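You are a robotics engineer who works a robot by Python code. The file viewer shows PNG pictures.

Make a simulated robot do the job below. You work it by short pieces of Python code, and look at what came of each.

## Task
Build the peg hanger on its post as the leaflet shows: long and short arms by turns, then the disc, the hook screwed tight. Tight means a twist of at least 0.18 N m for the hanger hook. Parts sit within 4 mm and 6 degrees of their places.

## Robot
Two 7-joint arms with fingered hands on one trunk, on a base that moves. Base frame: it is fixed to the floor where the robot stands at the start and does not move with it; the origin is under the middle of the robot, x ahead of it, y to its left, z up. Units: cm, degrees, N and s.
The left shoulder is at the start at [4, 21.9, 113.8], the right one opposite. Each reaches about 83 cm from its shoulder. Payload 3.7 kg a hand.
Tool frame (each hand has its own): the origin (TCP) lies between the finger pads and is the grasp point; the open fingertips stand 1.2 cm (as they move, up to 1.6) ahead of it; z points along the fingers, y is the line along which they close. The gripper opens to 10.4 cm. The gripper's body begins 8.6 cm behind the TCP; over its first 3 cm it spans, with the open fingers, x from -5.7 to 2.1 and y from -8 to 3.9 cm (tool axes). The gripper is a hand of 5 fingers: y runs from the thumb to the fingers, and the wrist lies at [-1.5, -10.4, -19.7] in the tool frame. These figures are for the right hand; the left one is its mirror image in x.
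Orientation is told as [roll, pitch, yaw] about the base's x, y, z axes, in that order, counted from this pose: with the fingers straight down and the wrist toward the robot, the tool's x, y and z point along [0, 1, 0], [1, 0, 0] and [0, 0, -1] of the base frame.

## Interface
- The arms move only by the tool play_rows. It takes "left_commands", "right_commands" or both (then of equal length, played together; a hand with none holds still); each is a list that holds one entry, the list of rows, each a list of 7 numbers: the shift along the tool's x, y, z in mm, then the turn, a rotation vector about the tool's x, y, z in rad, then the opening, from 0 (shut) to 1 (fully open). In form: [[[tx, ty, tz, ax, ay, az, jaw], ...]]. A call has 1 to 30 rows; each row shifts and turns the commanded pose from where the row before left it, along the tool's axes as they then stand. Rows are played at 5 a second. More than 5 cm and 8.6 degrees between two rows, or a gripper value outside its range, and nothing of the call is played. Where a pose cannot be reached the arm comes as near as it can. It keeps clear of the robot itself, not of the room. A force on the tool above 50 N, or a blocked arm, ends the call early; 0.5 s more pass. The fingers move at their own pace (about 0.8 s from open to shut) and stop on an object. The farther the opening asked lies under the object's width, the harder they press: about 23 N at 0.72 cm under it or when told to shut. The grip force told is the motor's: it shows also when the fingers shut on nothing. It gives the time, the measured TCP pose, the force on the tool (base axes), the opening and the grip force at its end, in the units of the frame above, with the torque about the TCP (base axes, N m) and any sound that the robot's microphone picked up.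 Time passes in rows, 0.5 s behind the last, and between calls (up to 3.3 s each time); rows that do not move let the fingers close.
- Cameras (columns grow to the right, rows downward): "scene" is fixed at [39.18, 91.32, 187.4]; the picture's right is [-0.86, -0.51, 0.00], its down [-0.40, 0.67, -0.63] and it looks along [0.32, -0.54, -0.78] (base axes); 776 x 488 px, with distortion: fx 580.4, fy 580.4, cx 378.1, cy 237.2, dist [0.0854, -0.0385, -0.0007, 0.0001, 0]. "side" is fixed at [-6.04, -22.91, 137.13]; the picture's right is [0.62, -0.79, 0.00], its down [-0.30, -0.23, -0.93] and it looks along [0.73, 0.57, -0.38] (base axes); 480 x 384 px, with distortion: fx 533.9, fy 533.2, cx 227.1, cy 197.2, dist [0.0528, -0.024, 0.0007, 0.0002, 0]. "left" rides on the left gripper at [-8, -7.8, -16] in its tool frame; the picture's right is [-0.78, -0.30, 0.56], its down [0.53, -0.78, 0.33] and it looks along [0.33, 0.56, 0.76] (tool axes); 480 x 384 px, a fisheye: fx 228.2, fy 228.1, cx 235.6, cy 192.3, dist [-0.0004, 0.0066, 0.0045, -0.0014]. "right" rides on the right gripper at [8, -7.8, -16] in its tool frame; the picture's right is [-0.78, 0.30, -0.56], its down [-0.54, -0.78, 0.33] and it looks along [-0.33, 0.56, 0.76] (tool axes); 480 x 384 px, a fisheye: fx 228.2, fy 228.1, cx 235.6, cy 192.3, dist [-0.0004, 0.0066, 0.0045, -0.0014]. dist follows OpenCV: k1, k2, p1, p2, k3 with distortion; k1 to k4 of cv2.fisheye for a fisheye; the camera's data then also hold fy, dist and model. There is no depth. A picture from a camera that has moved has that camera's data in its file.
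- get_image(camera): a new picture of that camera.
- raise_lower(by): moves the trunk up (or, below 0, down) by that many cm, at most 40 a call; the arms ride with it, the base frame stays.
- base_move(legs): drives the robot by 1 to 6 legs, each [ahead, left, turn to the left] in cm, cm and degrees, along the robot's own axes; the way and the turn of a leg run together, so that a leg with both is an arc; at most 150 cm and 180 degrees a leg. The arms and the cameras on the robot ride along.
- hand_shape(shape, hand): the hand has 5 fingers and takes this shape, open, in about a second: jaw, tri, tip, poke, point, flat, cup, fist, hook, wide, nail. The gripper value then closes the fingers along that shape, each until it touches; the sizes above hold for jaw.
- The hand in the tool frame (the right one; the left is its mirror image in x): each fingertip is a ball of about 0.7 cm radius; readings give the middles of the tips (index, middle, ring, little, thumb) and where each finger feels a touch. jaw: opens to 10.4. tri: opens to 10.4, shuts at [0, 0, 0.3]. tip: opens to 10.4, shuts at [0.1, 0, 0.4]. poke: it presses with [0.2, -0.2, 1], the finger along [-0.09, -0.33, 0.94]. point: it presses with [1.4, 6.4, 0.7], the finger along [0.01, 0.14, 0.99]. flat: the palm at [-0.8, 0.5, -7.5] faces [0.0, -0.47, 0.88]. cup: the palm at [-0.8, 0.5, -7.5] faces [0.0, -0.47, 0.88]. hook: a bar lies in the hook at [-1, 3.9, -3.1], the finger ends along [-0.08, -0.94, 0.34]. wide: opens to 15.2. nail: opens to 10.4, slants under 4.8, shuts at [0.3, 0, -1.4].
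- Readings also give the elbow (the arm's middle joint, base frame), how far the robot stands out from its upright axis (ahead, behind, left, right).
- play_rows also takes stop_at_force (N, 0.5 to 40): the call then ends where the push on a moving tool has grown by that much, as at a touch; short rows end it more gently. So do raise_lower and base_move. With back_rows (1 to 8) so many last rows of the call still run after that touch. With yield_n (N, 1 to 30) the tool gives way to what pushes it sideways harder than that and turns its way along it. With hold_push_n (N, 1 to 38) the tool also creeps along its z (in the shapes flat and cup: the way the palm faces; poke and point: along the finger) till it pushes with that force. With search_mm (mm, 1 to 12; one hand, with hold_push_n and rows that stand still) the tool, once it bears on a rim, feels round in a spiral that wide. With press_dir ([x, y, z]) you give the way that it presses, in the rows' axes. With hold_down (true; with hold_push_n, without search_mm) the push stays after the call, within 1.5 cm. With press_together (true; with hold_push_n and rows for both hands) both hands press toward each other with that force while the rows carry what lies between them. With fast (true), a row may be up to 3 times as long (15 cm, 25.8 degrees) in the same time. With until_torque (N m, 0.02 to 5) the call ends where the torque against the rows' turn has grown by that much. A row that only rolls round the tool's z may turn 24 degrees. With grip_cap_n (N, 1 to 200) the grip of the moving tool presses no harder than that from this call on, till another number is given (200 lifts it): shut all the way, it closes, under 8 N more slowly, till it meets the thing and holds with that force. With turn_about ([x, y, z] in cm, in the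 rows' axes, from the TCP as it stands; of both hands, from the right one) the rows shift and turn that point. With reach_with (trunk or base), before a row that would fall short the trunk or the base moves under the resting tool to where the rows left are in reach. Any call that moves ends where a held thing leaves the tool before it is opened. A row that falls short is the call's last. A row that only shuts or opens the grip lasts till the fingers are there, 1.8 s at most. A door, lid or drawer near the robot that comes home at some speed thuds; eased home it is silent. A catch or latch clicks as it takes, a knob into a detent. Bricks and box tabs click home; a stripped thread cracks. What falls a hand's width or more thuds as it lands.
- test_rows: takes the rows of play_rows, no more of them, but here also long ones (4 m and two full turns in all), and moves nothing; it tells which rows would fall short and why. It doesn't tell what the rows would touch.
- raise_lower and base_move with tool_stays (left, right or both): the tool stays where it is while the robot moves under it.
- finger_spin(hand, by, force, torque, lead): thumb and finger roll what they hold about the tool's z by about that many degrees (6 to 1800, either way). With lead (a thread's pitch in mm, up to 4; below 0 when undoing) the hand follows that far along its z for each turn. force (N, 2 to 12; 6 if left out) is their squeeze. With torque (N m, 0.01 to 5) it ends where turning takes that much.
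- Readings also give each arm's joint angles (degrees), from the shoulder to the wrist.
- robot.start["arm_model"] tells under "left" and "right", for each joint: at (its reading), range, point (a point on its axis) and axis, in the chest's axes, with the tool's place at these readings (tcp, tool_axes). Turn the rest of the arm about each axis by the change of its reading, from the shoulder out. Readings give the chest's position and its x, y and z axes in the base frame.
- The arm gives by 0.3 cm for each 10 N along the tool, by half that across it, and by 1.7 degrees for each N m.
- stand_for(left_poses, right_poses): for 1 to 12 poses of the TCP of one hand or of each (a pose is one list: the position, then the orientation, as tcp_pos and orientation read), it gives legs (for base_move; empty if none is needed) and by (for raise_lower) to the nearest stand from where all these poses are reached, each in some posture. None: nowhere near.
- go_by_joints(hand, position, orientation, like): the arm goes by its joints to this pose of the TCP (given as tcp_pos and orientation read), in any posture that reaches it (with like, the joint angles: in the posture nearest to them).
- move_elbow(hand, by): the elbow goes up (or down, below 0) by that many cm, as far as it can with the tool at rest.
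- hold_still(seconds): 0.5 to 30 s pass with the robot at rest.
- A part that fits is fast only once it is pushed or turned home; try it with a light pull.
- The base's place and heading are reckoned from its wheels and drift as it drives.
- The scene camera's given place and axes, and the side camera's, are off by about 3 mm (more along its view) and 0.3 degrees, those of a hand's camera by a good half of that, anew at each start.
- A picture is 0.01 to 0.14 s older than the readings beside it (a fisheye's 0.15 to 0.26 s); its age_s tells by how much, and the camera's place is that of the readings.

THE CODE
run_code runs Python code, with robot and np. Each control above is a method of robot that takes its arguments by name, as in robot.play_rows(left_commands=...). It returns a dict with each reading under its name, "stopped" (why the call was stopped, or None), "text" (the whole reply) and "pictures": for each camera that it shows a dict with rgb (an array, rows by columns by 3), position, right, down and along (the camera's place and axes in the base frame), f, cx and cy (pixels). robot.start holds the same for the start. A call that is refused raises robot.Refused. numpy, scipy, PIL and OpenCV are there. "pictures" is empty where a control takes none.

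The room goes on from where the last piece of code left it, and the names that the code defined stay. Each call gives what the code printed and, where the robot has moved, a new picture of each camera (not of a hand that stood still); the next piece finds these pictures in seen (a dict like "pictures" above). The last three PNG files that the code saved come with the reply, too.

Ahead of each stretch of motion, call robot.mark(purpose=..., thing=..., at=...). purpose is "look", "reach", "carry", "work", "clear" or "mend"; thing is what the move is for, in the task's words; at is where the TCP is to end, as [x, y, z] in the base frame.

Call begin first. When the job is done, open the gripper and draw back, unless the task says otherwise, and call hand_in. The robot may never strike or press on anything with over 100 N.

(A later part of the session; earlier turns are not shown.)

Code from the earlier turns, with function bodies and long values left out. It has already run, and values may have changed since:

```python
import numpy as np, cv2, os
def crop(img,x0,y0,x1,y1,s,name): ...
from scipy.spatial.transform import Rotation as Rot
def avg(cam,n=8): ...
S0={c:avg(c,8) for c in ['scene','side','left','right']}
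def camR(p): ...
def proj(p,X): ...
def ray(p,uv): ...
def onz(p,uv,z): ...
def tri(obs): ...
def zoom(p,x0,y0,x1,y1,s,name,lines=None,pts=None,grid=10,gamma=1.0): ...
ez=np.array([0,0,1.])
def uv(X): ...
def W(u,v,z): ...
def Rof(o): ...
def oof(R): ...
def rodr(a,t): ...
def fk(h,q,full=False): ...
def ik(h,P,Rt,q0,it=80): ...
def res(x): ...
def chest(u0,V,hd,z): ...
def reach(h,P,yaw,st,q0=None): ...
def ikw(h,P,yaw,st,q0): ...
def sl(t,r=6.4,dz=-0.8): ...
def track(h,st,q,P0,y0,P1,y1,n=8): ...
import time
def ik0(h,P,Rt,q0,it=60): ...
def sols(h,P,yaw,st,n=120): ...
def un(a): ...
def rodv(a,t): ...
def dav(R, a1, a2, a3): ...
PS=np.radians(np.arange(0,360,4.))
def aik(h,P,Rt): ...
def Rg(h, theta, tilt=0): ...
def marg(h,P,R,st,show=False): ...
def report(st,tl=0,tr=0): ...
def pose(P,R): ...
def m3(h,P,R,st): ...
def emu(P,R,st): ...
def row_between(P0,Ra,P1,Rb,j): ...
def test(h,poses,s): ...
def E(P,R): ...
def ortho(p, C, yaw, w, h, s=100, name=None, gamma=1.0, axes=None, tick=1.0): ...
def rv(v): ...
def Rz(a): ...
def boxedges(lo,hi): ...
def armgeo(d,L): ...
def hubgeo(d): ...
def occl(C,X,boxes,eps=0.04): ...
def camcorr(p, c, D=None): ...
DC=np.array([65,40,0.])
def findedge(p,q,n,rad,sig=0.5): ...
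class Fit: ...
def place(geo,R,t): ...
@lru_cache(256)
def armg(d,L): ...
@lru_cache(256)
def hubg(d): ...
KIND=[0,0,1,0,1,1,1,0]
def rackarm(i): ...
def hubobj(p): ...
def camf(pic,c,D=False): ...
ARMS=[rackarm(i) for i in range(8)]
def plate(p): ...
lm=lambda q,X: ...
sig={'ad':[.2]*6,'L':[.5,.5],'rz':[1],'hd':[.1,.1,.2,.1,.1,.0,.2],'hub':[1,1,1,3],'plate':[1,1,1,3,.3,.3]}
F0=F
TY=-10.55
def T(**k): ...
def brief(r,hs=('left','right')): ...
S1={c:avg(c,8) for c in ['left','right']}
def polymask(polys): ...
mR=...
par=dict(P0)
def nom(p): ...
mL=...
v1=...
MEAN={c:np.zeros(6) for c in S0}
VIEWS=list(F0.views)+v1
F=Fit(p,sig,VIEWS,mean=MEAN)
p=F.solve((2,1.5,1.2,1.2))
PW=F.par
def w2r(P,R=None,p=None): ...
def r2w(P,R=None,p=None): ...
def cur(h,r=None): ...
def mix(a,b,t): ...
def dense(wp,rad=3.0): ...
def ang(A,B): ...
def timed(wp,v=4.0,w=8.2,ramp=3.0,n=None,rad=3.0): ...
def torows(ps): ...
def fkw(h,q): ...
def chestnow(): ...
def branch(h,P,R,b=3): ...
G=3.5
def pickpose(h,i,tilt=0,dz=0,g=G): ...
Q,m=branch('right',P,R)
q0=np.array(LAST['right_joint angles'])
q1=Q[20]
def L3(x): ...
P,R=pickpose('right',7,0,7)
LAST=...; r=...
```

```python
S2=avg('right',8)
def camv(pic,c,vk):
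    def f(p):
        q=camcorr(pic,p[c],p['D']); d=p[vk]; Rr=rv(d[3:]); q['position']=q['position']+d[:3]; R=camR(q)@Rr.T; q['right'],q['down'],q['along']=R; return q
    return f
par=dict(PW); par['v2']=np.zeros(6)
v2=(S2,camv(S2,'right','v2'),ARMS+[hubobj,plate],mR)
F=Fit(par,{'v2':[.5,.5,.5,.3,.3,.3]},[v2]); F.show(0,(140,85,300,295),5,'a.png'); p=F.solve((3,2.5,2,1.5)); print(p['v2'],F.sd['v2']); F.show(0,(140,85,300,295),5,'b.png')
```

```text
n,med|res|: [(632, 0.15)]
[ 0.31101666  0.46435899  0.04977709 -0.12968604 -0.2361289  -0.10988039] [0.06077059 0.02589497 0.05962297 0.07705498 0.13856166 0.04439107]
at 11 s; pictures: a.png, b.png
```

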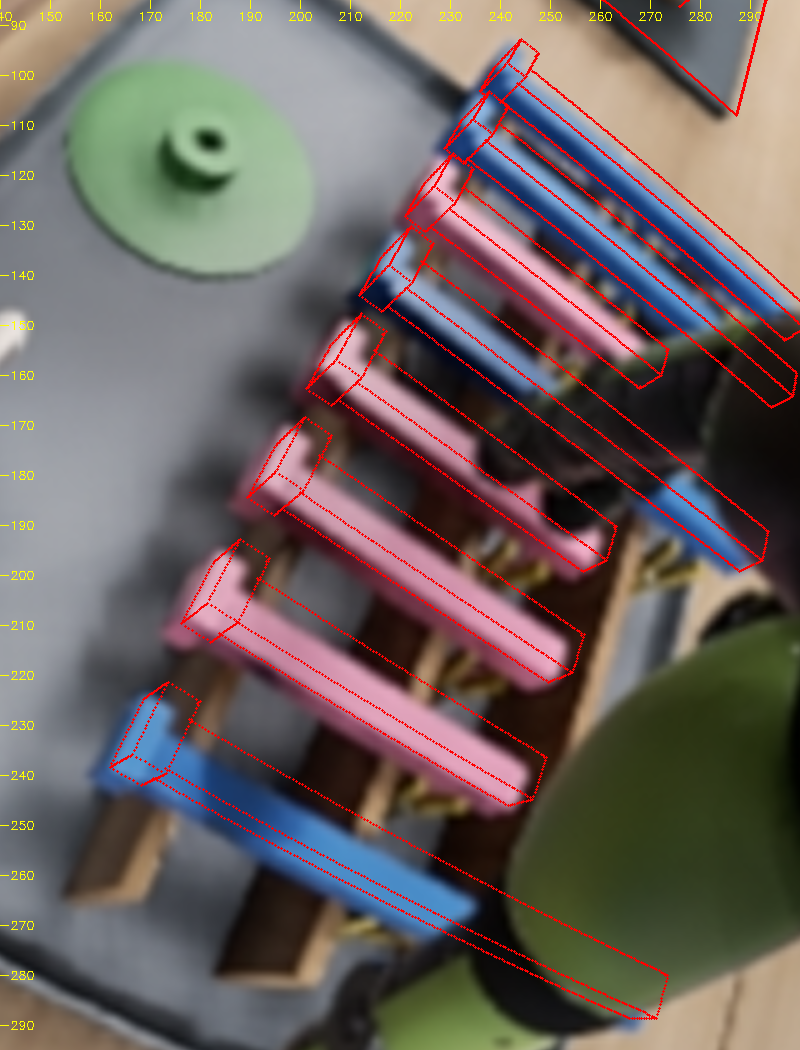

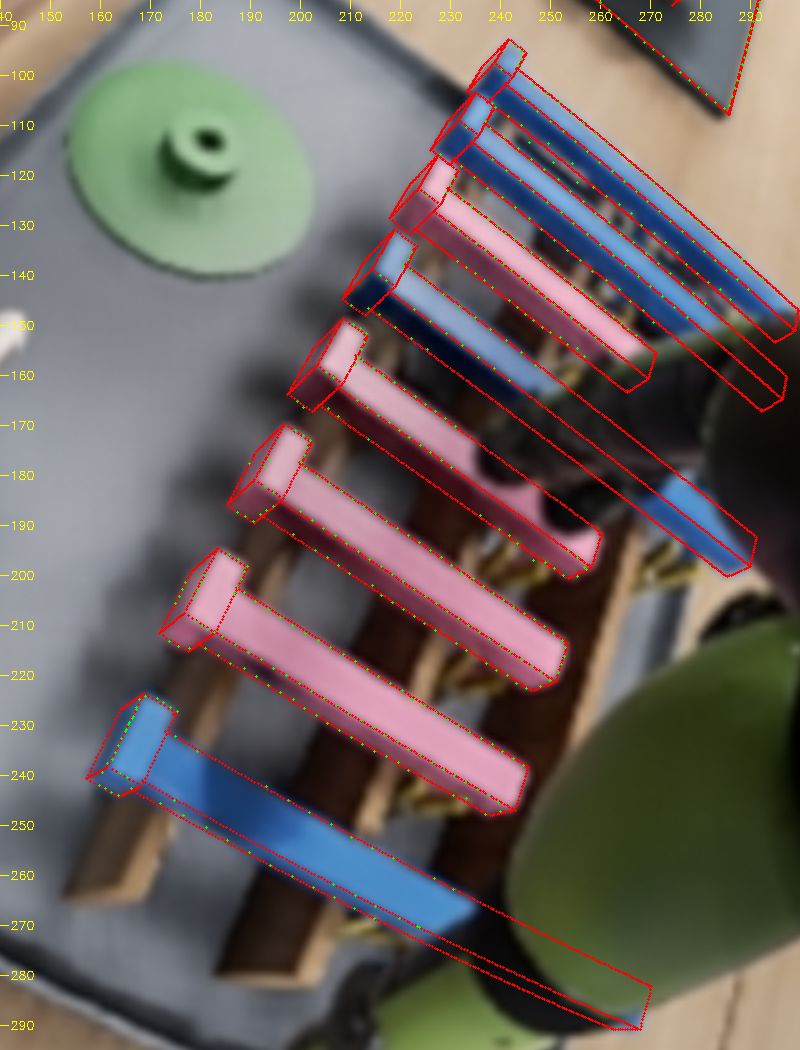

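```python
S2L=avg('left',8); print(S2L['position'],S1['left']['position'])
par=dict(F.par); par['v2L']=np.zeros(6); par['v1L']=np.zeros(6); par['v1R']=np.zeros(6); par['v0L']=np.zeros(6); par['v0R']=np.zeros(6)
v2L=(S2L,camv(S2L,'left','v2L'),ARMS[:1]+[hubobj,plate],mL)
F=Fit(par,{'v2L':[.5,.5,.5,.3,.3,.3]},[v2L]); p=F.solve((3,2.5,2,1.5)); print(p['v2L'],F.sd['v2L'])
def cam0v(pic,c,vk):
    def f(p):
        q=camcorr(pic,p[c]); d=p[vk]; q['position']=q['position']+d[:3]; R=camR(q)@rv(d[3:]).T; q['right'],q['down'],q['along']=R; return q
    return f
VIEWS=[F0.views[0],F0.views[1],(S0['left'],cam0v(S0['left'],'left','v0L'),)+F0.views[2][2:],(S0['right'],cam0v(S0['right'],'right','v0R'),)+F0.views[3][2:],
       (S1['left'],camv(S1['left'],'left','v1L'),)+v1[0][2:],(S1['right'],camv(S1['right'],'right','v1R'),)+v1[1][2:],v2,v2L]
for k in ('v0L','v0R','v1L','v1R','v2','v2L'): sig[k]=[.08,.08,.08,.1,.1,.1]; MEAN[k]=np.zeros(6)
F=Fit(p,sig,VIEWS,mean=MEAN); t=time.time(); p=F.solve((1.5,1.2)); print(time.time()-t)
for k in p: print(k,np.round(p[k],3),np.round(F.sd[k],2))
```

```text
[ 57.9   67.43 132.73] [ 57.95  67.75 132.69]
n,med|res|: [(279, 0.15)]
[ 0.14947615  0.47748146 -0.11015154 -0.1625666  -0.0919984  -0.08538762] [0.12280403 0.06981305 0.11184489 0.11477251 0.1693981  0.15103826]
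n,med|res|: [(949, 0.09), (1051, 0.09), (440, 0.13), (449, 0.16), (271, 0.15), (304, 0.18), (657, 0.14), (275, 0.15)]
6.250405311584473
ad [ 0.782  1.789  1.661 -0.034  1.219  1.068] [0.02 0.03 0.03 0.04 0.01 0.01]
L [15.287  9.605] [0.05 0.04]
rz [92.488] [0.16]
hd [3.042 3.75  4.669 0.892 0.603 1.7   4.728] [0.01 0.1  0.03 0.02 0.01 0.   0.05]
hub [ 70.74   54.478  96.966 -10.606] [0.11 0.12 0.16 0.21]
a0 [ 60.292  28.451 -10.62 ] [0.09 0.09 0.21]
a1 [ 59.574  24.724 -10.582] [0.09 0.09 0.2 ]
a2 [ 58.88   20.985 -10.465] [0.08 0.08 0.3 ]
a3 [ 58.17   17.274 -10.699] [0.08 0.08 0.21]
a4 [ 57.483  13.542 -10.71 ] [0.08 0.08 0.27]
a5 [ 56.77    9.808 -10.673] [0.08 0.08 0.24]
a6 [ 56.081   6.066 -10.634] [0.08 0.08 0.22]
a7 [ 55.384   2.325 -10.596] [0.08 0.08 0.17]
scene [-0.01  -0.199 -0.5   -0.05   0.035  0.068] [0.22 0.21 0.26 0.1  0.1  0.11]
side [-0.126 -0.225 -0.082  0.002  0.149 -0.179] [0.18 0.17 0.19 0.08 0.11 0.09]
left [-0.008 -0.022  0.315 -0.006  0.117 -0.048] [0.11 0.11 0.14 0.11 0.11 0.1 ]
right [ 0.152  0.214  0.179 -0.096  0.058 -0.165] [0.1  0.11 0.13 0.09 0.09 0.09]
plate [ 70.761  54.485  87.545 -10.531   7.95    2.527] [0.11 0.13 0.17 0.18 0.02 0.02]
D [-0.12   0.533  0.39 ] [0.1  0.11 0.11]
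v2 [ 0.047  0.032 -0.036 -0.014 -0.053 -0.093] [0.07 0.07 0.07 0.08 0.09 0.08]
v2L [ 0.04   0.112  0.01   0.036 -0.041  0.033] [0.07 0.06 0.07 0.08 0.08 0.09]
v1L [-0.029 -0.145 -0.011 -0.113  0.061 -0.045] [0.07 0.06 0.07 0.08 0.08 0.09]
v1R [-0.058  0.001 -0.019 -0.04   0.082  0.051] [0.07 0.07 0.07 0.08 0.08 0.08]
v0L [ 0.006  0.04  -0.021  0.039  0.012  0.012] [0.07 0.07 0.07 0.08 0.09 0.09]
v0R [-0.    -0.007  0.044  0.052 -0.042  0.06 ] [0.07 0.07 0.07 0.08 0.08 0.08]
at 11 s; pictures: none, as the robot has not moved
```

```python
print('target',np.round(P,2),oof(R),'read',LAST['right_tcp_pos'])
par=dict(F.par); par['D1']=np.array([-0.271,0.247,0.471]); sig['D1']=[2,2,2]
def camv(pic,c,vk,Dk='D'):
    def f(p):
        q=camcorr(pic,p[c],p[Dk]); d=p[vk]; q['position']=q['position']+d[:3]; R=camR(q)@rv(d[3:]).T; q['right'],q['down'],q['along']=R; return q
    return f
VIEWS[4]=(S1['left'],camv(S1['left'],'left','v1L','D1'),)+v1[0][2:]; VIEWS[5]=(S1['right'],camv(S1['right'],'right','v1R','D1'),)+v1[1][2:]
F=Fit(par,sig,VIEWS,mean=MEAN); p=F.solve((1.5,1.2))
for k in p: print(k,np.round(p[k],3),np.round(F.sd[k],2))
PW=F.par; FW=F
def tipcirc(cam,Pt,Rt,tips,rad=0.7):
    out=[]
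    for t in tips:
        X=Pt+Rt@np.array(t); d=un(X-cam['position']); a=un(np.cross(d,ez+0.1)); b=np.cross(d,a); an=np.linspace(0,2*np.pi,40)
        out.append(X+rad*(np.outer(np.cos(an),a)+np.outer(np.sin(an),b)))
    return out
cam=camcorr(S2,PW['right']); Pt,Rt=cur('right'); tips=np.array(LAST['right_fingertips'])[[0,1,4]]
Lc=[(l,(255,0,0)) for l in tipcirc(cam,Pt,Rt,tips)]
print(Rt.T@(S2['position']-Pt))
zoom(cam,225,150,285,205,14,'a.png',lines=Lc,gamma=0.6); zoom(cam,185,270,245,320,14,'b.png',lines=Lc,gamma=0.6)
```

```text
target [ 58.81   1.58 100.45] [ 0.          0.         78.97888949] read [58.74, 1.62, 100.33]
n,med|res|: [(953, 0.09), (1048, 0.1), (446, 0.13), (447, 0.16), (271, 0.18), (305, 0.18), (659, 0.14), (274, 0.16)]
ad [ 0.781  1.787  1.658 -0.035  1.218  1.066] [0.02 0.03 0.03 0.04 0.01 0.01]
L [15.258  9.587] [0.05 0.04]
rz [92.565] [0.16]
hd [3.039 3.75  4.672 0.89  0.602 1.7   4.715] [0.01 0.1  0.03 0.02 0.01 0.   0.05]
hub [ 70.67   54.39   97.029 -10.602] [0.11 0.13 0.16 0.21]
a0 [ 60.242  28.412 -10.649] [0.09 0.09 0.21]
a1 [ 59.528  24.693 -10.617] [0.09 0.09 0.2 ]
a2 [ 58.831  20.961 -10.477] [0.09 0.09 0.3 ]
a3 [ 58.12   17.257 -10.729] [0.08 0.08 0.21]
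a4 [ 57.431  13.535 -10.764] [0.08 0.08 0.27]
a5 [ 56.716   9.809 -10.719] [0.08 0.08 0.24]
a6 [ 56.027   6.074 -10.684] [0.08 0.08 0.22]
a7 [ 55.328   2.34  -10.64 ] [0.08 0.08 0.17]
scene [ 0.065 -0.153 -0.331 -0.008  0.043  0.099] [0.22 0.21 0.26 0.1  0.1  0.11]
side [-0.173 -0.25   0.014  0.004  0.179 -0.172] [0.18 0.17 0.2  0.08 0.11 0.09]
left [-0.004 -0.029  0.267  0.001  0.121  0.004] [0.11 0.11 0.14 0.11 0.11 0.1 ]
right [ 0.09   0.197  0.121 -0.088  0.047 -0.137] [0.11 0.11 0.14 0.1  0.09 0.1 ]
plate [ 70.721  54.403  87.62  -10.485   7.927   2.522] [0.12 0.13 0.17 0.18 0.02 0.02]
D [-0.018  0.612  0.327] [0.12 0.12 0.12]
v2 [ 0.034 -0.006 -0.023 -0.023 -0.057 -0.063] [0.08 0.08 0.07 0.08 0.09 0.09]
v2L [-0.034  0.007  0.008 -0.019  0.03  -0.006] [0.08 0.08 0.07 0.08 0.09 0.09]
v1L [ 0.026 -0.033  0.008 -0.047  0.002 -0.02 ] [0.07 0.07 0.07 0.08 0.09 0.09]
v1R [-0.026  0.033 -0.022  0.024  0.058  0.044] [0.07 0.07 0.07 0.08 0.09 0.09]
v0L [ 0.024  0.034 -0.034  0.039  0.003  0.011] [0.07 0.07 0.07 0.08 0.09 0.09]
v0R [ 0.01  -0.035  0.032 -0.001 -0.042  0.033] [0.07 0.07 0.07 0.08 0.08 0.08]
D1 [-0.213  0.264  0.528] [0.13 0.13 0.15]
[  7.82642008  -7.6463791  -16.16296493]
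at 11 s; pictures: a.png, b.png
```

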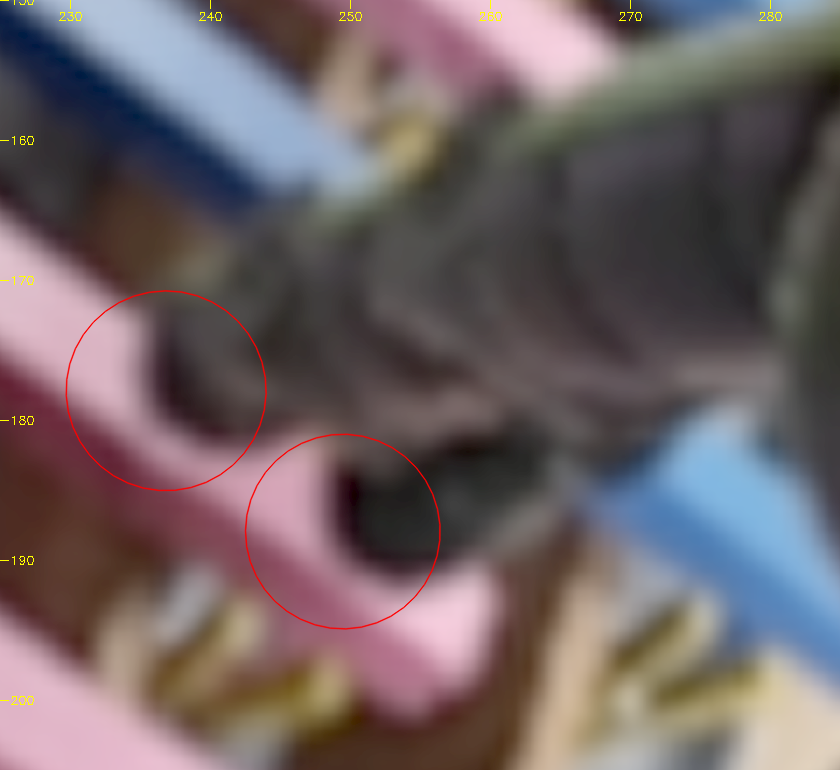

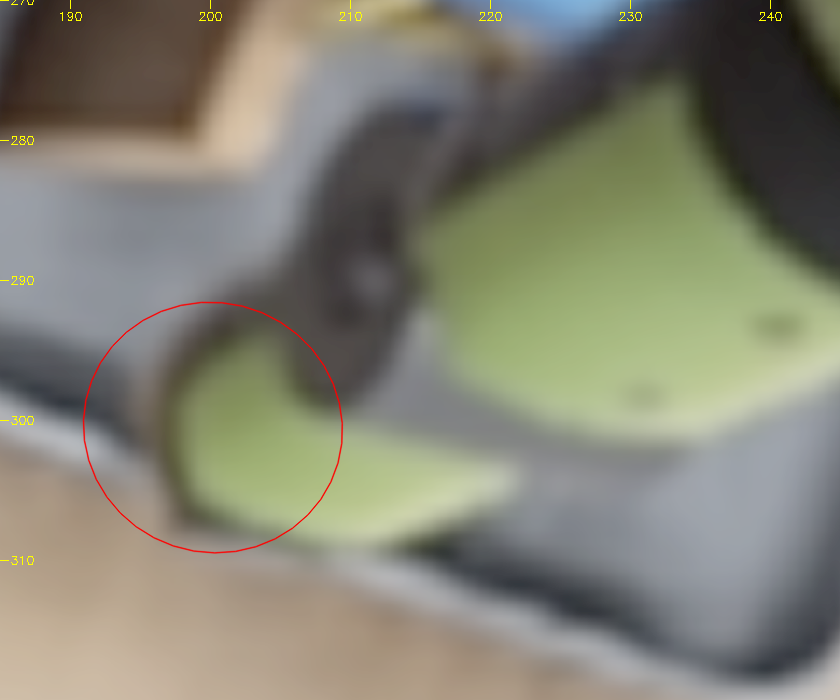

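```python
print(seen['right']['position'],S2['position'])
r=robot.hold_still(seconds=0.5); LAST=r; brief(r)
for h in ('left','right'):
    q=robot.get_image(camera=h)['pictures'][h]; Pt,Rt=cur(h); print(h,q['position'],np.round(Rt.T@(q['position']-Pt),2),np.round(camR(q)@Rt,4).tolist())
    Pt,Rt=cur(h,robot.start); q=S0[h]; print(' start',np.round(Rt.T@(q['position']-Pt),2),np.round(camR(q)@Rt,4).tolist())
```

```text
[ 49.67  -4.32 116.56] [ 49.67  -4.32 116.56]
stopped: None t 11.1 base [18.68, 46.68, -11.0] chest [19.13, 46.66, 113.52]
left [67.17, 73.79, 116.73] [-0.1, 0.0, -10.9] F [-0.5, -0.2, -0.6] M [0.0, 0.01, -0.04] w 10.35 g 0.1 q [-4.1, 114.3, 32.1, 108.7, 104.0, -73.6, 31.4]
right [58.74, 1.6, 100.35] [0.2, 0.3, 79.0] F [0.1, -0.5, 0.2] M [0.02, 0.01, -0.01] w 10.21 g 0.1 q [85.2, 61.5, -69.0, 70.9, 118.9, -97.5, -74.8]
left [ 57.9   67.44 132.73] [ -8.02  -7.9  -15.99] [[-0.7758, -0.2971, 0.5566], [0.5357, -0.7763, 0.3322], [0.3334, 0.5559, 0.7615]]
 start [ -7.89  -7.89 -16.12] [[-0.7772, -0.2939, 0.5564], [0.5332, -0.7771, 0.3344], [0.3341, 0.5566, 0.7607]]
right [ 49.67  -4.33 116.57] [  7.83  -7.64 -16.15] [[-0.7758, 0.2955, -0.5575], [-0.5358, -0.7751, 0.3348], [-0.3332, 0.5584, 0.7597]]
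 start [  8.17  -7.65 -15.99] [[-0.7773, 0.2941, -0.5561], [-0.5328, -0.7778, 0.3335], [-0.3345, 0.5555, 0.7613]]
at 11 s; pictures: scene, side
```

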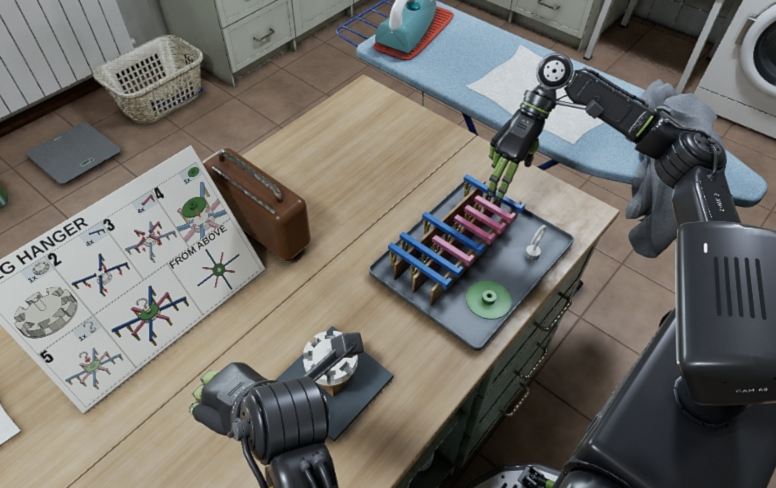

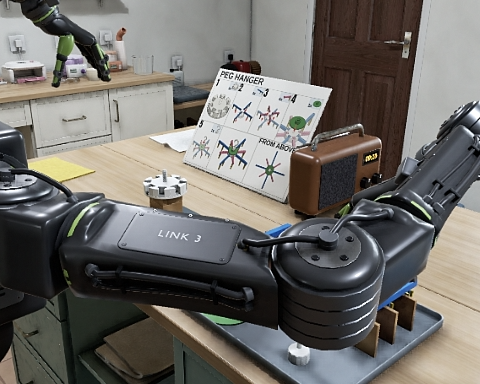

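```python
def orth(R): u,s,vt=np.linalg.svd(R); return u@vt
RM={'right':orth(np.array([[-0.7766,0.2953,-0.5566],[-0.5346,-0.7767,0.3336],[-0.3335,0.5563,0.761]]))}
RM['left']=RM['right']*np.array([[1,-1,-1],[-1,1,1],[-1,1,1]])
PM={'right':np.array([8,-7.8,-16.]),'left':np.array([-8,-7.8,-16.])}
print(np.round(RM['left'],3),np.linalg.det(RM['left']))
def toolof(h,pic): Rt=camR(pic).T@RM[h]; return pic['position']-Rt@PM[h],Rt
def camat(h,pic,Pt,Rt,c):
    q=dict(pic); q['position']=Pt+Rt@PM[h]; q['right'],q['down'],q['along']=RM[h]@Rt.T; return camcorr(q,c)
def addv(T,d): return T[0]+d[:3],rv(d[3:])@T[1]
TY=-10.62; eu=np.array([np.cos(np.radians(TY)),np.sin(np.radians(TY)),0]); ev=np.array([-eu[1],eu[0],0])
EST={'right':addv(r2w(*toolof('right',S2)),PW['v2']),'left':addv(r2w(*toolof('left',S2L)),PW['v2L'])}; JAW={'right':1.0,'left':1.0}
for h in EST: print(h,np.round(EST[h][0],2),np.round(oof(EST[h][1]),2),np.round(r2w(cur(h)[0]),2))
def pickpose(h,i,tilt=0,dz=0,g=G,zt=0.42):
    a=PW['a%d'%i]; R=Rg(h,TY,tilt)
    return np.array([a[0],a[1],PW['rz'][0]+0.53])+g*eu-zt*R[:,2]+dz*ez,R
def plan(h,wps,**k): return timed([EST[h]+(JAW[h],)]+wps,**k)
def play(ps,test=False,**kw):
    global LAST
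    n=max(len(v) for v in ps.values()); ps={h:v+[v[-1]]*(n-len(v)) for h,v in ps.items()}
    rows={h:torows(v) for h,v in ps.items()}
    if test:
        assert n<=31; r=robot.test_rows(**{h+'_commands':[v] for h,v in rows.items()}); print(n-1,'rows;',r['text'].split('\n')[0]); return r
    for a in range(0,n-1,30):
        r=robot.play_rows(**{h+'_commands':[v[a:a+30]] for h,v in rows.items()},**kw); LAST=r
        if r['stopped']: break
    for h,v in ps.items(): EST[h]=(v[-1][0],v[-1][1]); JAW[h]=v[-1][2]
    brief(r,tuple(ps))
    for h in ps: print('  est-read',np.round(EST[h][0]-r2w(cur(h)[0]),2),np.round(np.degrees(Rot.from_matrix(EST[h][1]@r2w(*cur(h))[1].T).as_rotvec()),2))
    extra=[l for l in r['text'].split('\n') if not any(l.startswith(x) for x in ('clock','left_','right_','trunk','robot x','stands','chest'))]
    if extra: print('  ',extra)
    return r
P,R=pickpose('right',7); JO=0.23
ps=plan('right',[(P+3.2*ez,R,JO,1.0),(P,R,JO)],v=1.6,ramp=2)
for x in ps: print(np.round(x[0]-P,2),round(x[2],2))
play({'right':ps},test=True)
r=play({'right':ps},stop_at_force=8); print(r['text'])
```

```text
[[-0.777 -0.295  0.556]
 [ 0.534 -0.777  0.334]
 [ 0.334  0.556  0.761]] 0.9999999999999994
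right [ 59.17   2.36 100.48] [ 0.11  0.22 79.4 ] [ 58.94   2.18 100.35]
left [ 66.81  74.42 116.72] [ -0.08   0.1  -10.66] [ 66.96  74.41 116.73]
[0.4  0.66 6.97] 1.0
[0.37 0.61 6.67] 0.94
[0.28 0.45 5.76] 0.75
[0.15 0.24 4.55] 0.51
[0.02 0.04 3.16] 0.28
[0.   0.   1.58] 0.23
[0.  0.  0.4] 0.23
[0. 0. 0.] 0.23
7 rows; every row is in reach
stopped: None t 14.4 base [18.68, 46.68, -11.1] chest [19.11, 46.66, 113.52]
right [58.51, 1.05, 93.34] [-0.1, -0.1, 79.1] F [0.0, 0.6, 0.2] M [0.03, 0.0, 0.0] w 2.44 g 0.2 q [75.9, 63.3, -69.1, 72.1, 118.2, -90.3, -80.9]
  est-read [0.05 0.07 0.18] [-0.08  0.12 -0.05]
   ["right joints allow a turn about the tool's z of: [240.0, -100.0]"]
clock: 14.4
left_tcp_pos: [67.16, 73.78, 116.73]
left_orientation: [-0.1, 0.0, -10.9]
left_contact_force: [0.2, -0.8, 0.1]
left_ft_torque: [0.0, -0.01, -0.01]
left_grip_width: 10.35
left_grasp_force: 0.1
left_shape: jaw
left_fingertips: [[-0.62, 5.74, 0.34], [1.07, 5.85, 0.44], [2.8, 5.95, 0.01], [4.34, 5.73, -1.92], [-0.03, -5.87, 0.17]]
left_joint angles: [-4.1, 114.3, 32.1, 108.7, 104.0, -73.6, 31.4]
left_elbow: [35.17, 94.82, 127.53]
right_tcp_pos: [58.51, 1.05, 93.34]
right_orientation: [-0.1, -0.1, 79.1]
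right_contact_force: [0.0, 0.6, 0.2]
right_ft_torque: [0.03, 0.0, 0.0]
right_grip_width: 2.44
right_grasp_force: 0.2
right_shape: tri
right_fingertips: [[0.93, 1.85, 0.43], [-0.84, 1.87, 0.39], [-2.47, -0.74, -5.54], [-3.58, -0.8, -6.19], [0.02, -1.93, 0.28]]
right_touch: [-, [-0.77, 3.34, 0.25], -, -, -]
right_joint angles: [75.9, 63.3, -69.1, 72.1, 118.2, -90.3, -80.9]
right_elbow: [28.59, -5.69, 110.37]
right joints allow a turn about the tool's z of: [240.0, -100.0]
trunk travel left (down, up): [-37.5, 9.6]
robot x, y, heading: [18.68, 46.68, -11.1]
stands out: [53.7, 36.1, 58.0, 56.1]
chest position: [19.11, 46.66, 113.52]
chest axes: [[0.9815, -0.1917, -0.0011], [0.1917, 0.9815, 0.0001], [0.0011, -0.0003, 1.0]]
at 14 s; pictures: scene, right, side
```

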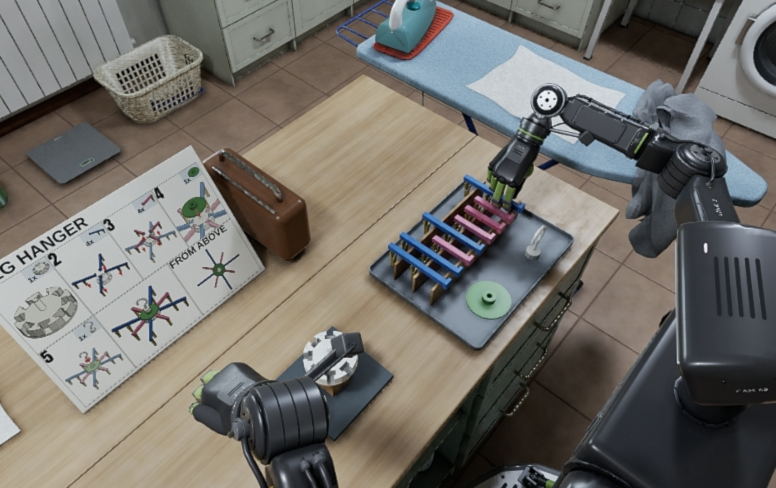

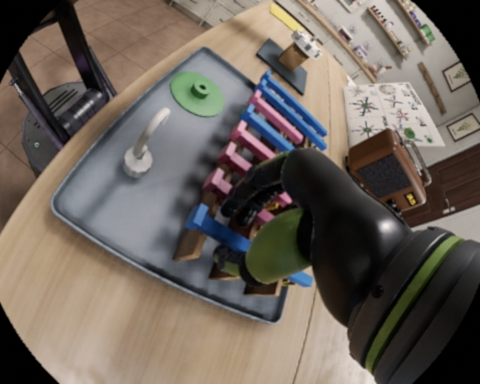

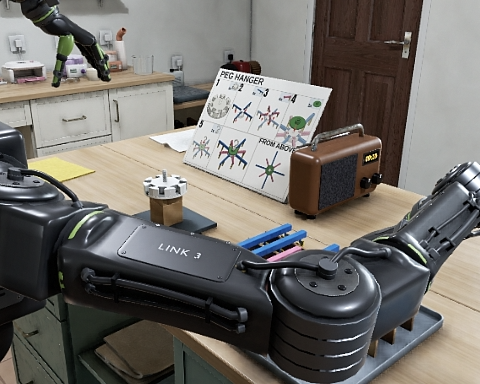

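```python
S3=avg('right',8)
def camT(h,pic,T,vk): return lambda p: camat(h,pic,*addv(T,p[vk]),p[h])
mR2=polymask([[(208,250),(225,243),(246,252),(252,232),(218,218),(225,198),(260,160),(300,140),(480,200),(480,384),(300,384),(290,285),(260,290),(212,275)]])
par=dict(PW); par['v3']=np.zeros(6)
v3=(S3,camT('right',S3,EST['right'],'v3'),ARMS+[hubobj,plate],mR2)
F=Fit(par,{'v3':[.3,.3,.3,.3,.3,.3],'a6':[.3,.3,3],'a7':[.1,.1,1]},[v3]); p=F.solve((3,2.5,2,1.5)); 
for k in F.sig: print(k,np.round(p[k]-par[k],2),np.round(F.sd[k],2))
F.show(0,(165,110,325,300),6,'a.png',gamma=0.7); zoom(S3,165,150,325,300,7,'b.png',gamma=0.6)
zoom(seen['scene'],450,150,550,240,10,'c.png',gamma=0.7)
```

```text
n,med|res|: [(585, 0.19)]
v3 [ 0.01  0.18  0.28  0.07 -0.21 -0.04] [0.04 0.06 0.07 0.08 0.13 0.05]
a6 [0.   0.11 0.39] [0.03 0.04 1.29]
a7 [-0.04 -0.03 -0.07] [0.03 0.04 0.5 ]
at 14 s; pictures: a.png, b.png, c.png
```

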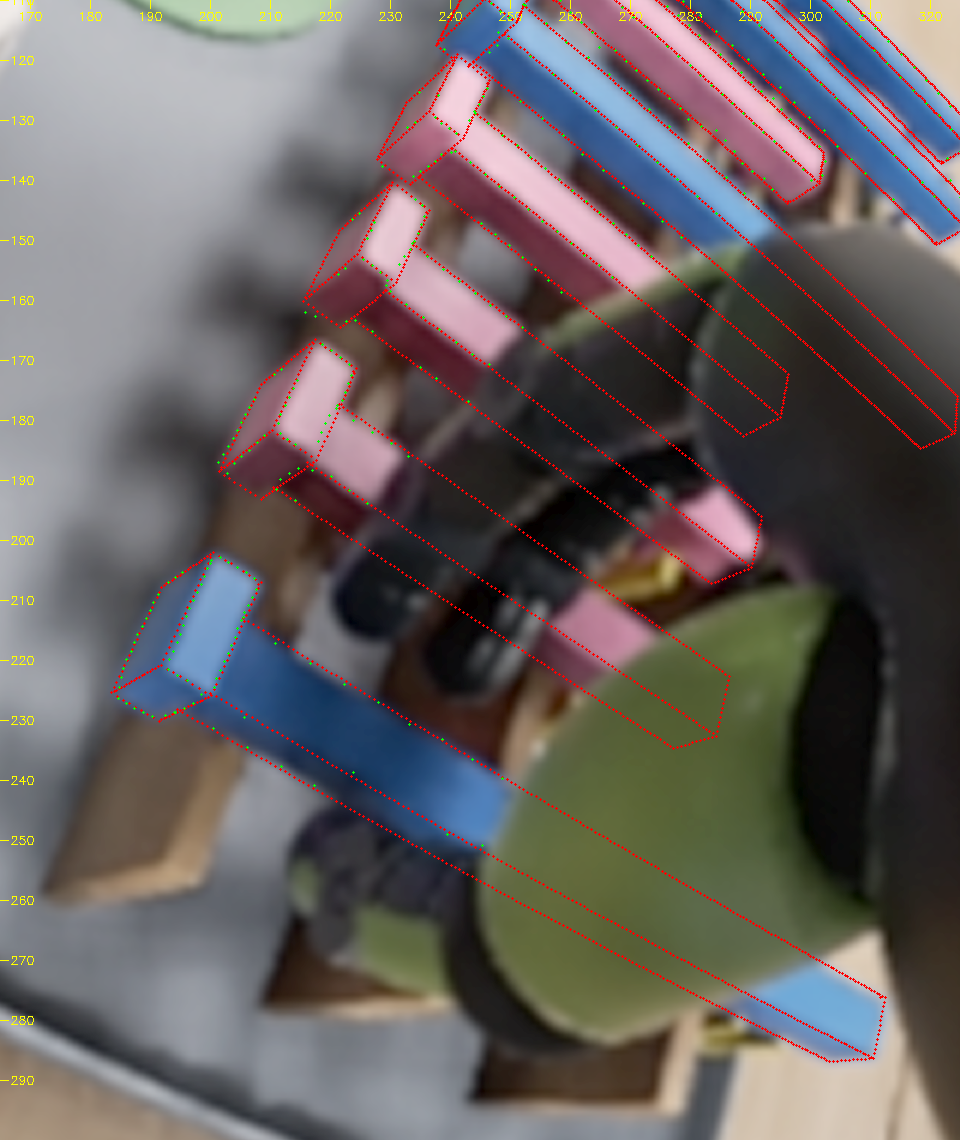

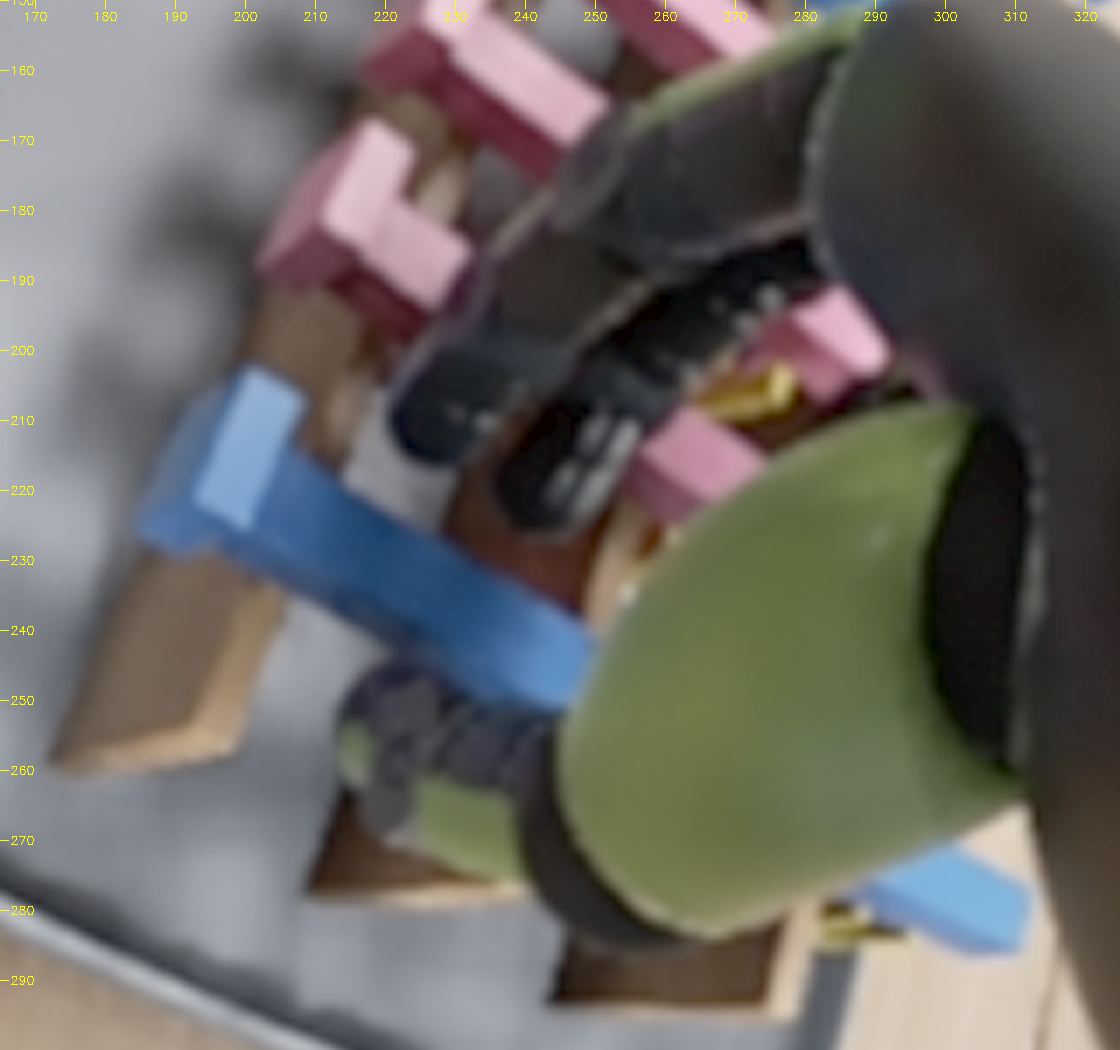

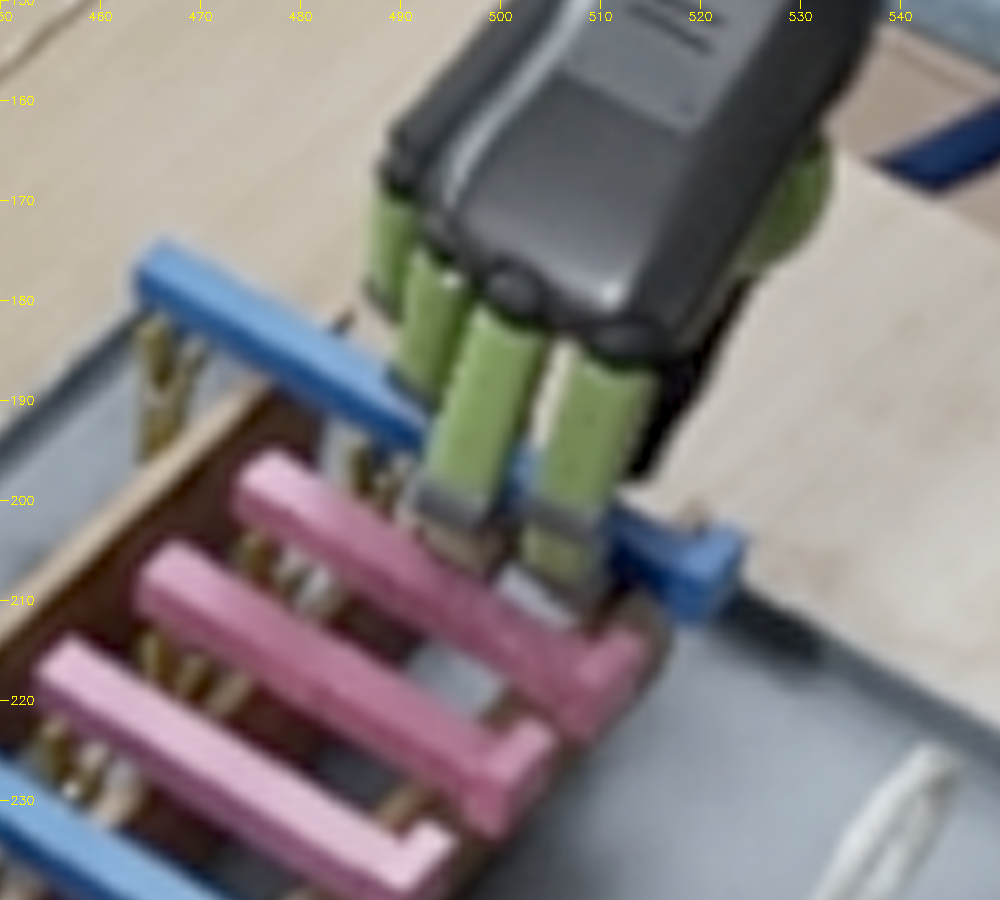

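```python
par=dict(F.par); par['a6b']=par['a6'].copy(); par['a6']=PW['a6'].copy(); par['a7']=PW['a7'].copy()
def rackarm2(i,key):
    def f(p):
        a=p[key]; return place(armg(tuple(p['ad']),p['L'][KIND[i]]),Rz(a[2]),np.array([a[0],a[1],p['rz'][0]]))
    return f
v3=(S3,camT('right',S3,EST['right'],'v3'),ARMS[:6]+[rackarm2(6,'a6b'),ARMS[7],hubobj,plate],mR2)
sig['v3']=[.15,.15,.15,.2,.2,.2]; MEAN['v3']=np.zeros(6); sig['a6b']=[.3,.3,2]
for k in ('v0L','v0R','v1L','v1R','v2','v2L'): sig[k]=[.12,.12,.12,.15,.15,.15]
VIEWS=VIEWS[:8]+[v3]
F=Fit(par,sig,VIEWS,mean=MEAN); p=F.solve((1.5,1.2,1.2))
for k in p: print(k,np.round(p[k],3),np.round(F.sd[k],2))
T3=addv(EST['right'],p['v3']); print('tcp above bar bottom',T3[0][2]-p['rz'][0], 'arm7 in tool',T3[1].T@(np.r_[p['a7'][:2],p['rz']]+3.5*eu-T3[0]),'arm6',T3[1].T@(np.r_[p['a6b'][:2],p['rz']]+4.3*eu-T3[0]))
F2=Fit(p,{'ad':[.2]*6,'v3':[.3]*6,'v2':[.3]*6},[VIEWS[6],v3]); p2=F2.solve((1.5,1.2)); print(p2['ad'],p2['v3'],p2['v2'])
```

```text
n,med|res|: [(944, 0.09), (1051, 0.1), (442, 0.13), (444, 0.16), (271, 0.16), (305, 0.18), (656, 0.14), (273, 0.16), (583, 0.18)]
ad [ 0.751  1.789  1.661 -0.043  1.221  1.064] [0.02 0.02 0.02 0.03 0.01 0.01]
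L [15.256  9.583] [0.05 0.04]
rz [92.519] [0.16]
hd [3.04  3.75  4.667 0.89  0.602 1.7   4.723] [0.02 0.1  0.03 0.02 0.01 0.   0.05]
hub [ 70.659  54.379  96.977 -10.576] [0.11 0.12 0.16 0.21]
a0 [ 60.229  28.391 -10.656] [0.09 0.09 0.2 ]
a1 [ 59.519  24.669 -10.595] [0.08 0.08 0.2 ]
a2 [ 58.835  20.939 -10.5  ] [0.08 0.08 0.28]
a3 [ 58.119  17.233 -10.733] [0.08 0.08 0.21]
a4 [ 57.435  13.508 -10.754] [0.08 0.08 0.26]
a5 [ 56.718   9.779 -10.7  ] [0.08 0.08 0.23]
a6 [ 56.02    6.044 -10.671] [0.08 0.08 0.22]
a7 [ 55.308   2.304 -10.602] [0.08 0.08 0.17]
scene [ 0.082 -0.161 -0.328 -0.024  0.042  0.08 ] [0.22 0.21 0.27 0.1  0.11 0.11]
side [-0.147 -0.221 -0.031 -0.009  0.167 -0.179] [0.18 0.17 0.21 0.08 0.11 0.09]
left [-0.    -0.014  0.289 -0.014  0.123 -0.009] [0.12 0.12 0.15 0.12 0.11 0.11]
right [ 0.102  0.133  0.117 -0.088  0.087 -0.165] [0.11 0.11 0.14 0.1  0.1  0.1 ]
plate [ 70.7    54.39   87.564 -10.494   7.935   2.513] [0.12 0.12 0.18 0.18 0.02 0.02]
D [-0.047  0.564  0.322] [0.14 0.13 0.14]
v2 [ 0.031 -0.034 -0.079 -0.069 -0.063 -0.072] [0.11 0.11 0.08 0.1  0.12 0.12]
v2L [-0.031  0.034  0.009 -0.014  0.03   0.005] [0.11 0.11 0.09 0.11 0.12 0.13]
v1L [ 0.042 -0.038 -0.009 -0.062  0.022 -0.025] [0.11 0.11 0.09 0.11 0.12 0.13]
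v1R [-0.042  0.038 -0.068  0.034  0.112  0.059] [0.11 0.11 0.09 0.12 0.12 0.13]
v0L [ 0.031  0.021 -0.047  0.01   0.02  -0.   ] [0.1  0.1  0.1  0.11 0.12 0.11]
v0R [-0.028 -0.076  0.023  0.013  0.009  0.044] [0.1  0.1  0.1  0.1  0.11 0.1 ]
D1 [-0.233  0.262  0.504] [0.16 0.16 0.18]
v3 [ 0.024  0.125  0.171  0.085 -0.147 -0.019] [0.1  0.1  0.09 0.11 0.13 0.11]
a6b [ 56.038   6.175 -10.403] [0.08 0.08 1.19]
tcp above bar bottom 1.168110570656907 arm7 in tool [ 0.01656233 -0.16872236  1.16775175] arm6 [-0.7862979   3.77062586  1.17718741]
n,med|res|: [(658, 0.14), (582, 0.18)]
[ 0.73586755  1.79572258  1.65902048 -0.07513695  1.22222802  1.05806899] [ 0.02060552  0.12940274  0.16547348  0.0675904  -0.21374906 -0.02172854] [-0.00247276 -0.02621353 -0.10680162 -0.07338787 -0.14103413 -0.07566128]
at 14 s; pictures: none, as the robot has not moved
```

```python
PW=F.par; FW=F; EST['right']=T3
P,R=EST['right']; P1=P+R@np.array([0,-0.14,0.1]); P2=P+R@np.array([0,-0.14,0.3])
r=play({'right':[(P,R,JO),(P1,R,0.16),(P2,R,0.16),(P2,R,0.0),(P2,R,0.0)]}); print(r['right_fingertips'],r.get('right_touch'))
S4=avg('right',6); zoom(S4,165,150,325,300,7,'b.png',gamma=0.6)
```

```text
stopped: None t 15.5 base [18.68, 46.68, -11.0] chest [19.12, 46.68, 113.52]
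right [58.38, 0.86, 93.28] [-0.1, -0.1, 79.0] F [0.6, 0.8, 1.8] M [0.04, -0.03, -0.03] w 1.48 g 23.0 q [75.7, 63.3, -69.1, 71.7, 118.2, -90.3, -81.4]
  est-read [0.21 0.3  0.11] [ 0.01 -0.03  0.04]
   ["right joints allow a turn about the tool's z of: [240.0, -100.0]"]
[[0.94, 1.31, 0.32], [-0.81, 1.25, 0.17], [-2.51, -0.65, -6.24], [-3.61, -0.75, -6.8], [0.11, -0.8, 0.13]] [[0.91, 0.93, 0.34], [-0.89, 0.86, 0.2], None, None, [0.13, -0.27, 0.09]]
at 16 s; pictures: scene, right, side, b.png
```

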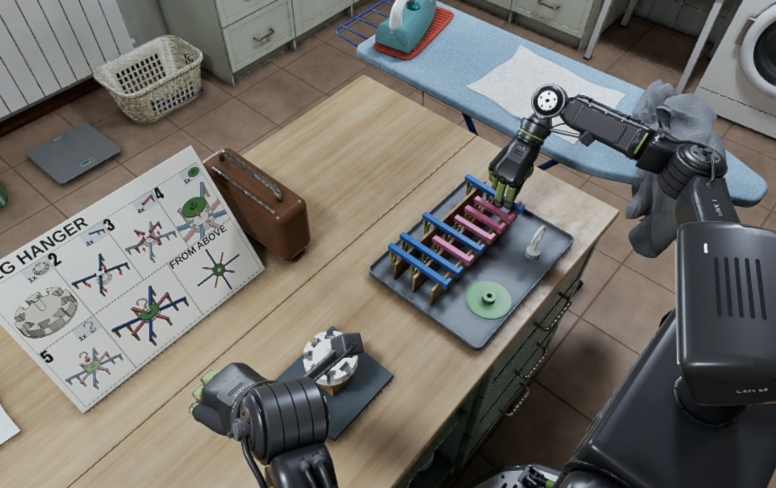

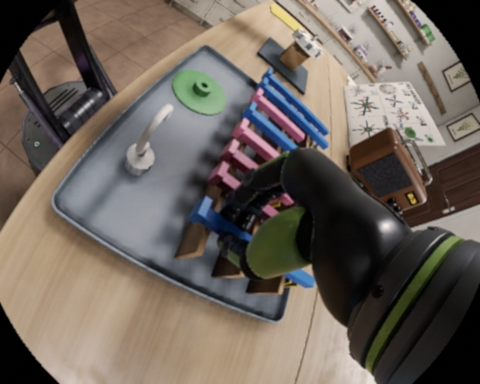

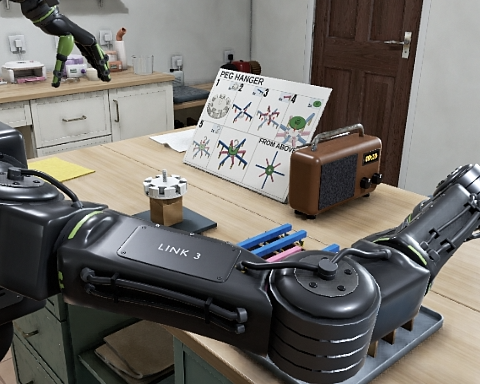

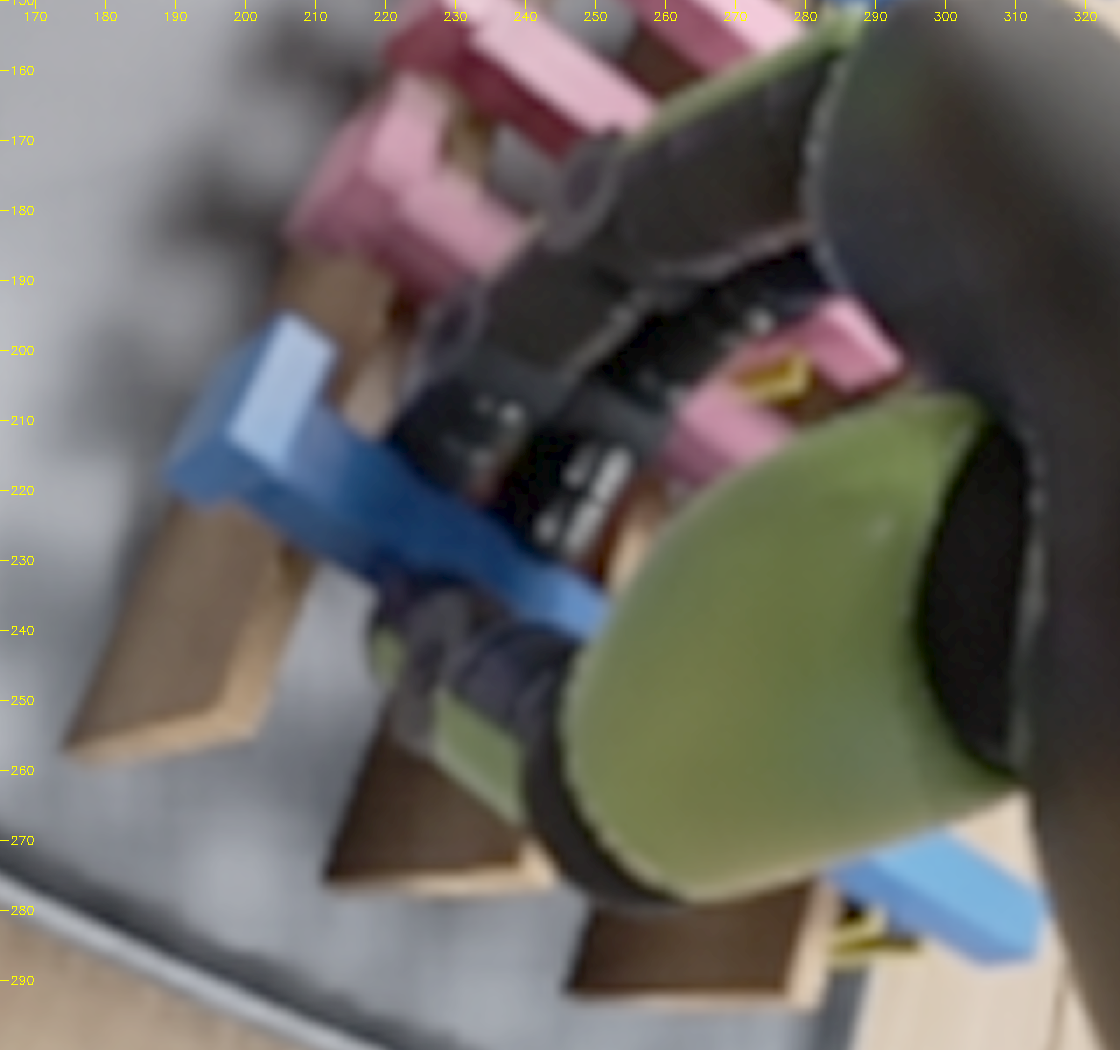

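```python
def heldobj(T,vk,kind,Rn,key='H'):
    def f(p):
        Pt,Rt=addv(T,p[vk]); H=p[key]; Ra=Rt@Rn@rv(H[3:]); g=Pt+Rt@H[:3]
        return place(armg(tuple(p['ad']),p['L'][kind]),Ra,g-Ra@np.array([G,0,0.53]))
    return f
def fixcam(c,pic=None): 
    pic=pic or S0[c]; return lambda p: camcorr(pic,p[c])
def colmask(pic,kind,grow=2):
    im=cv2.GaussianBlur(pic['rgb'],(0,0),0.7).astype(int); r_,g_,b_=im[...,0],im[...,1],im[...,2]
    m=((b_-r_>28)&(b_>1.45*r_)&(b_>g_)) if kind==0 else ((r_-g_>22)&(b_-g_>4))
    return cv2.dilate(m.astype(np.uint8),np.ones((2*grow+1,2*grow+1),np.uint8))
def cm(pic,kind,grow=2):
    m=colmask(pic,kind,grow); H_,W_=m.shape
    return lambda q,X: m[np.clip(np.round(q[:,1]).astype(int),0,H_-1),np.clip(np.round(q[:,0]).astype(int),0,W_-1)]>0
def AND(*ms): return lambda q,X: np.all([m(q,X) for m in ms],0)
mRc=polymask([[(213,232),(222,208),(228,190),(260,160),(300,140),(480,200),(480,384),(300,384),(318,330),(312,267),(280,280),(245,283),(215,255)]])
SC4=avg('scene',3)
Rn=EST['right'][1].T@Rz(TY); Rn=np.round(Rn); print(Rn)
par=dict(PW); par['v4']=np.zeros(6); par['H']=np.array([0,0.3,0.33,0,0,0.]); T4=EST['right']
ho=heldobj(T4,'v4',0,Rn)
vs=[(S4,camT('right',S4,T4,'v4'),ARMS[:6]+[hubobj,plate],mRc),(S4,camT('right',S4,T4,'v4'),[ho],mRc),(SC4,fixcam('scene'),[ho],polymask([[(490,150),(515,150),(513,215),(488,205)]]))]
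F=Fit(par,{'v4':[.3]*6,'H':[.3,.3,.3,5,3,3]},vs); p=F.solve((3,2.5,2,1.5,1.2))
for k in F.sig: print(k,np.round(p[k],2),np.round(F.sd[k],2))
F.show(1,(175,180,325,300),7,'a.png',gamma=0.7);F.show(2,(450,160,540,225),10,'b.png',gamma=0.7)
```

```text
[[-1.  0. -0.]
 [ 0.  1.  0.]
 [ 0.  0. -1.]]
n,med|res|: [(452, 0.16), (58, 0.43), (54, 0.15)]
v4 [-0.1  -0.1   0.   -0.   -0.09 -0.04] [0.04 0.06 0.07 0.08 0.13 0.05]
H [ 0.03  0.37  0.26 -2.4  -1.09 -1.35] [0.05 0.06 0.11 2.2  0.58 0.42]
at 16 s; pictures: a.png, b.png
```

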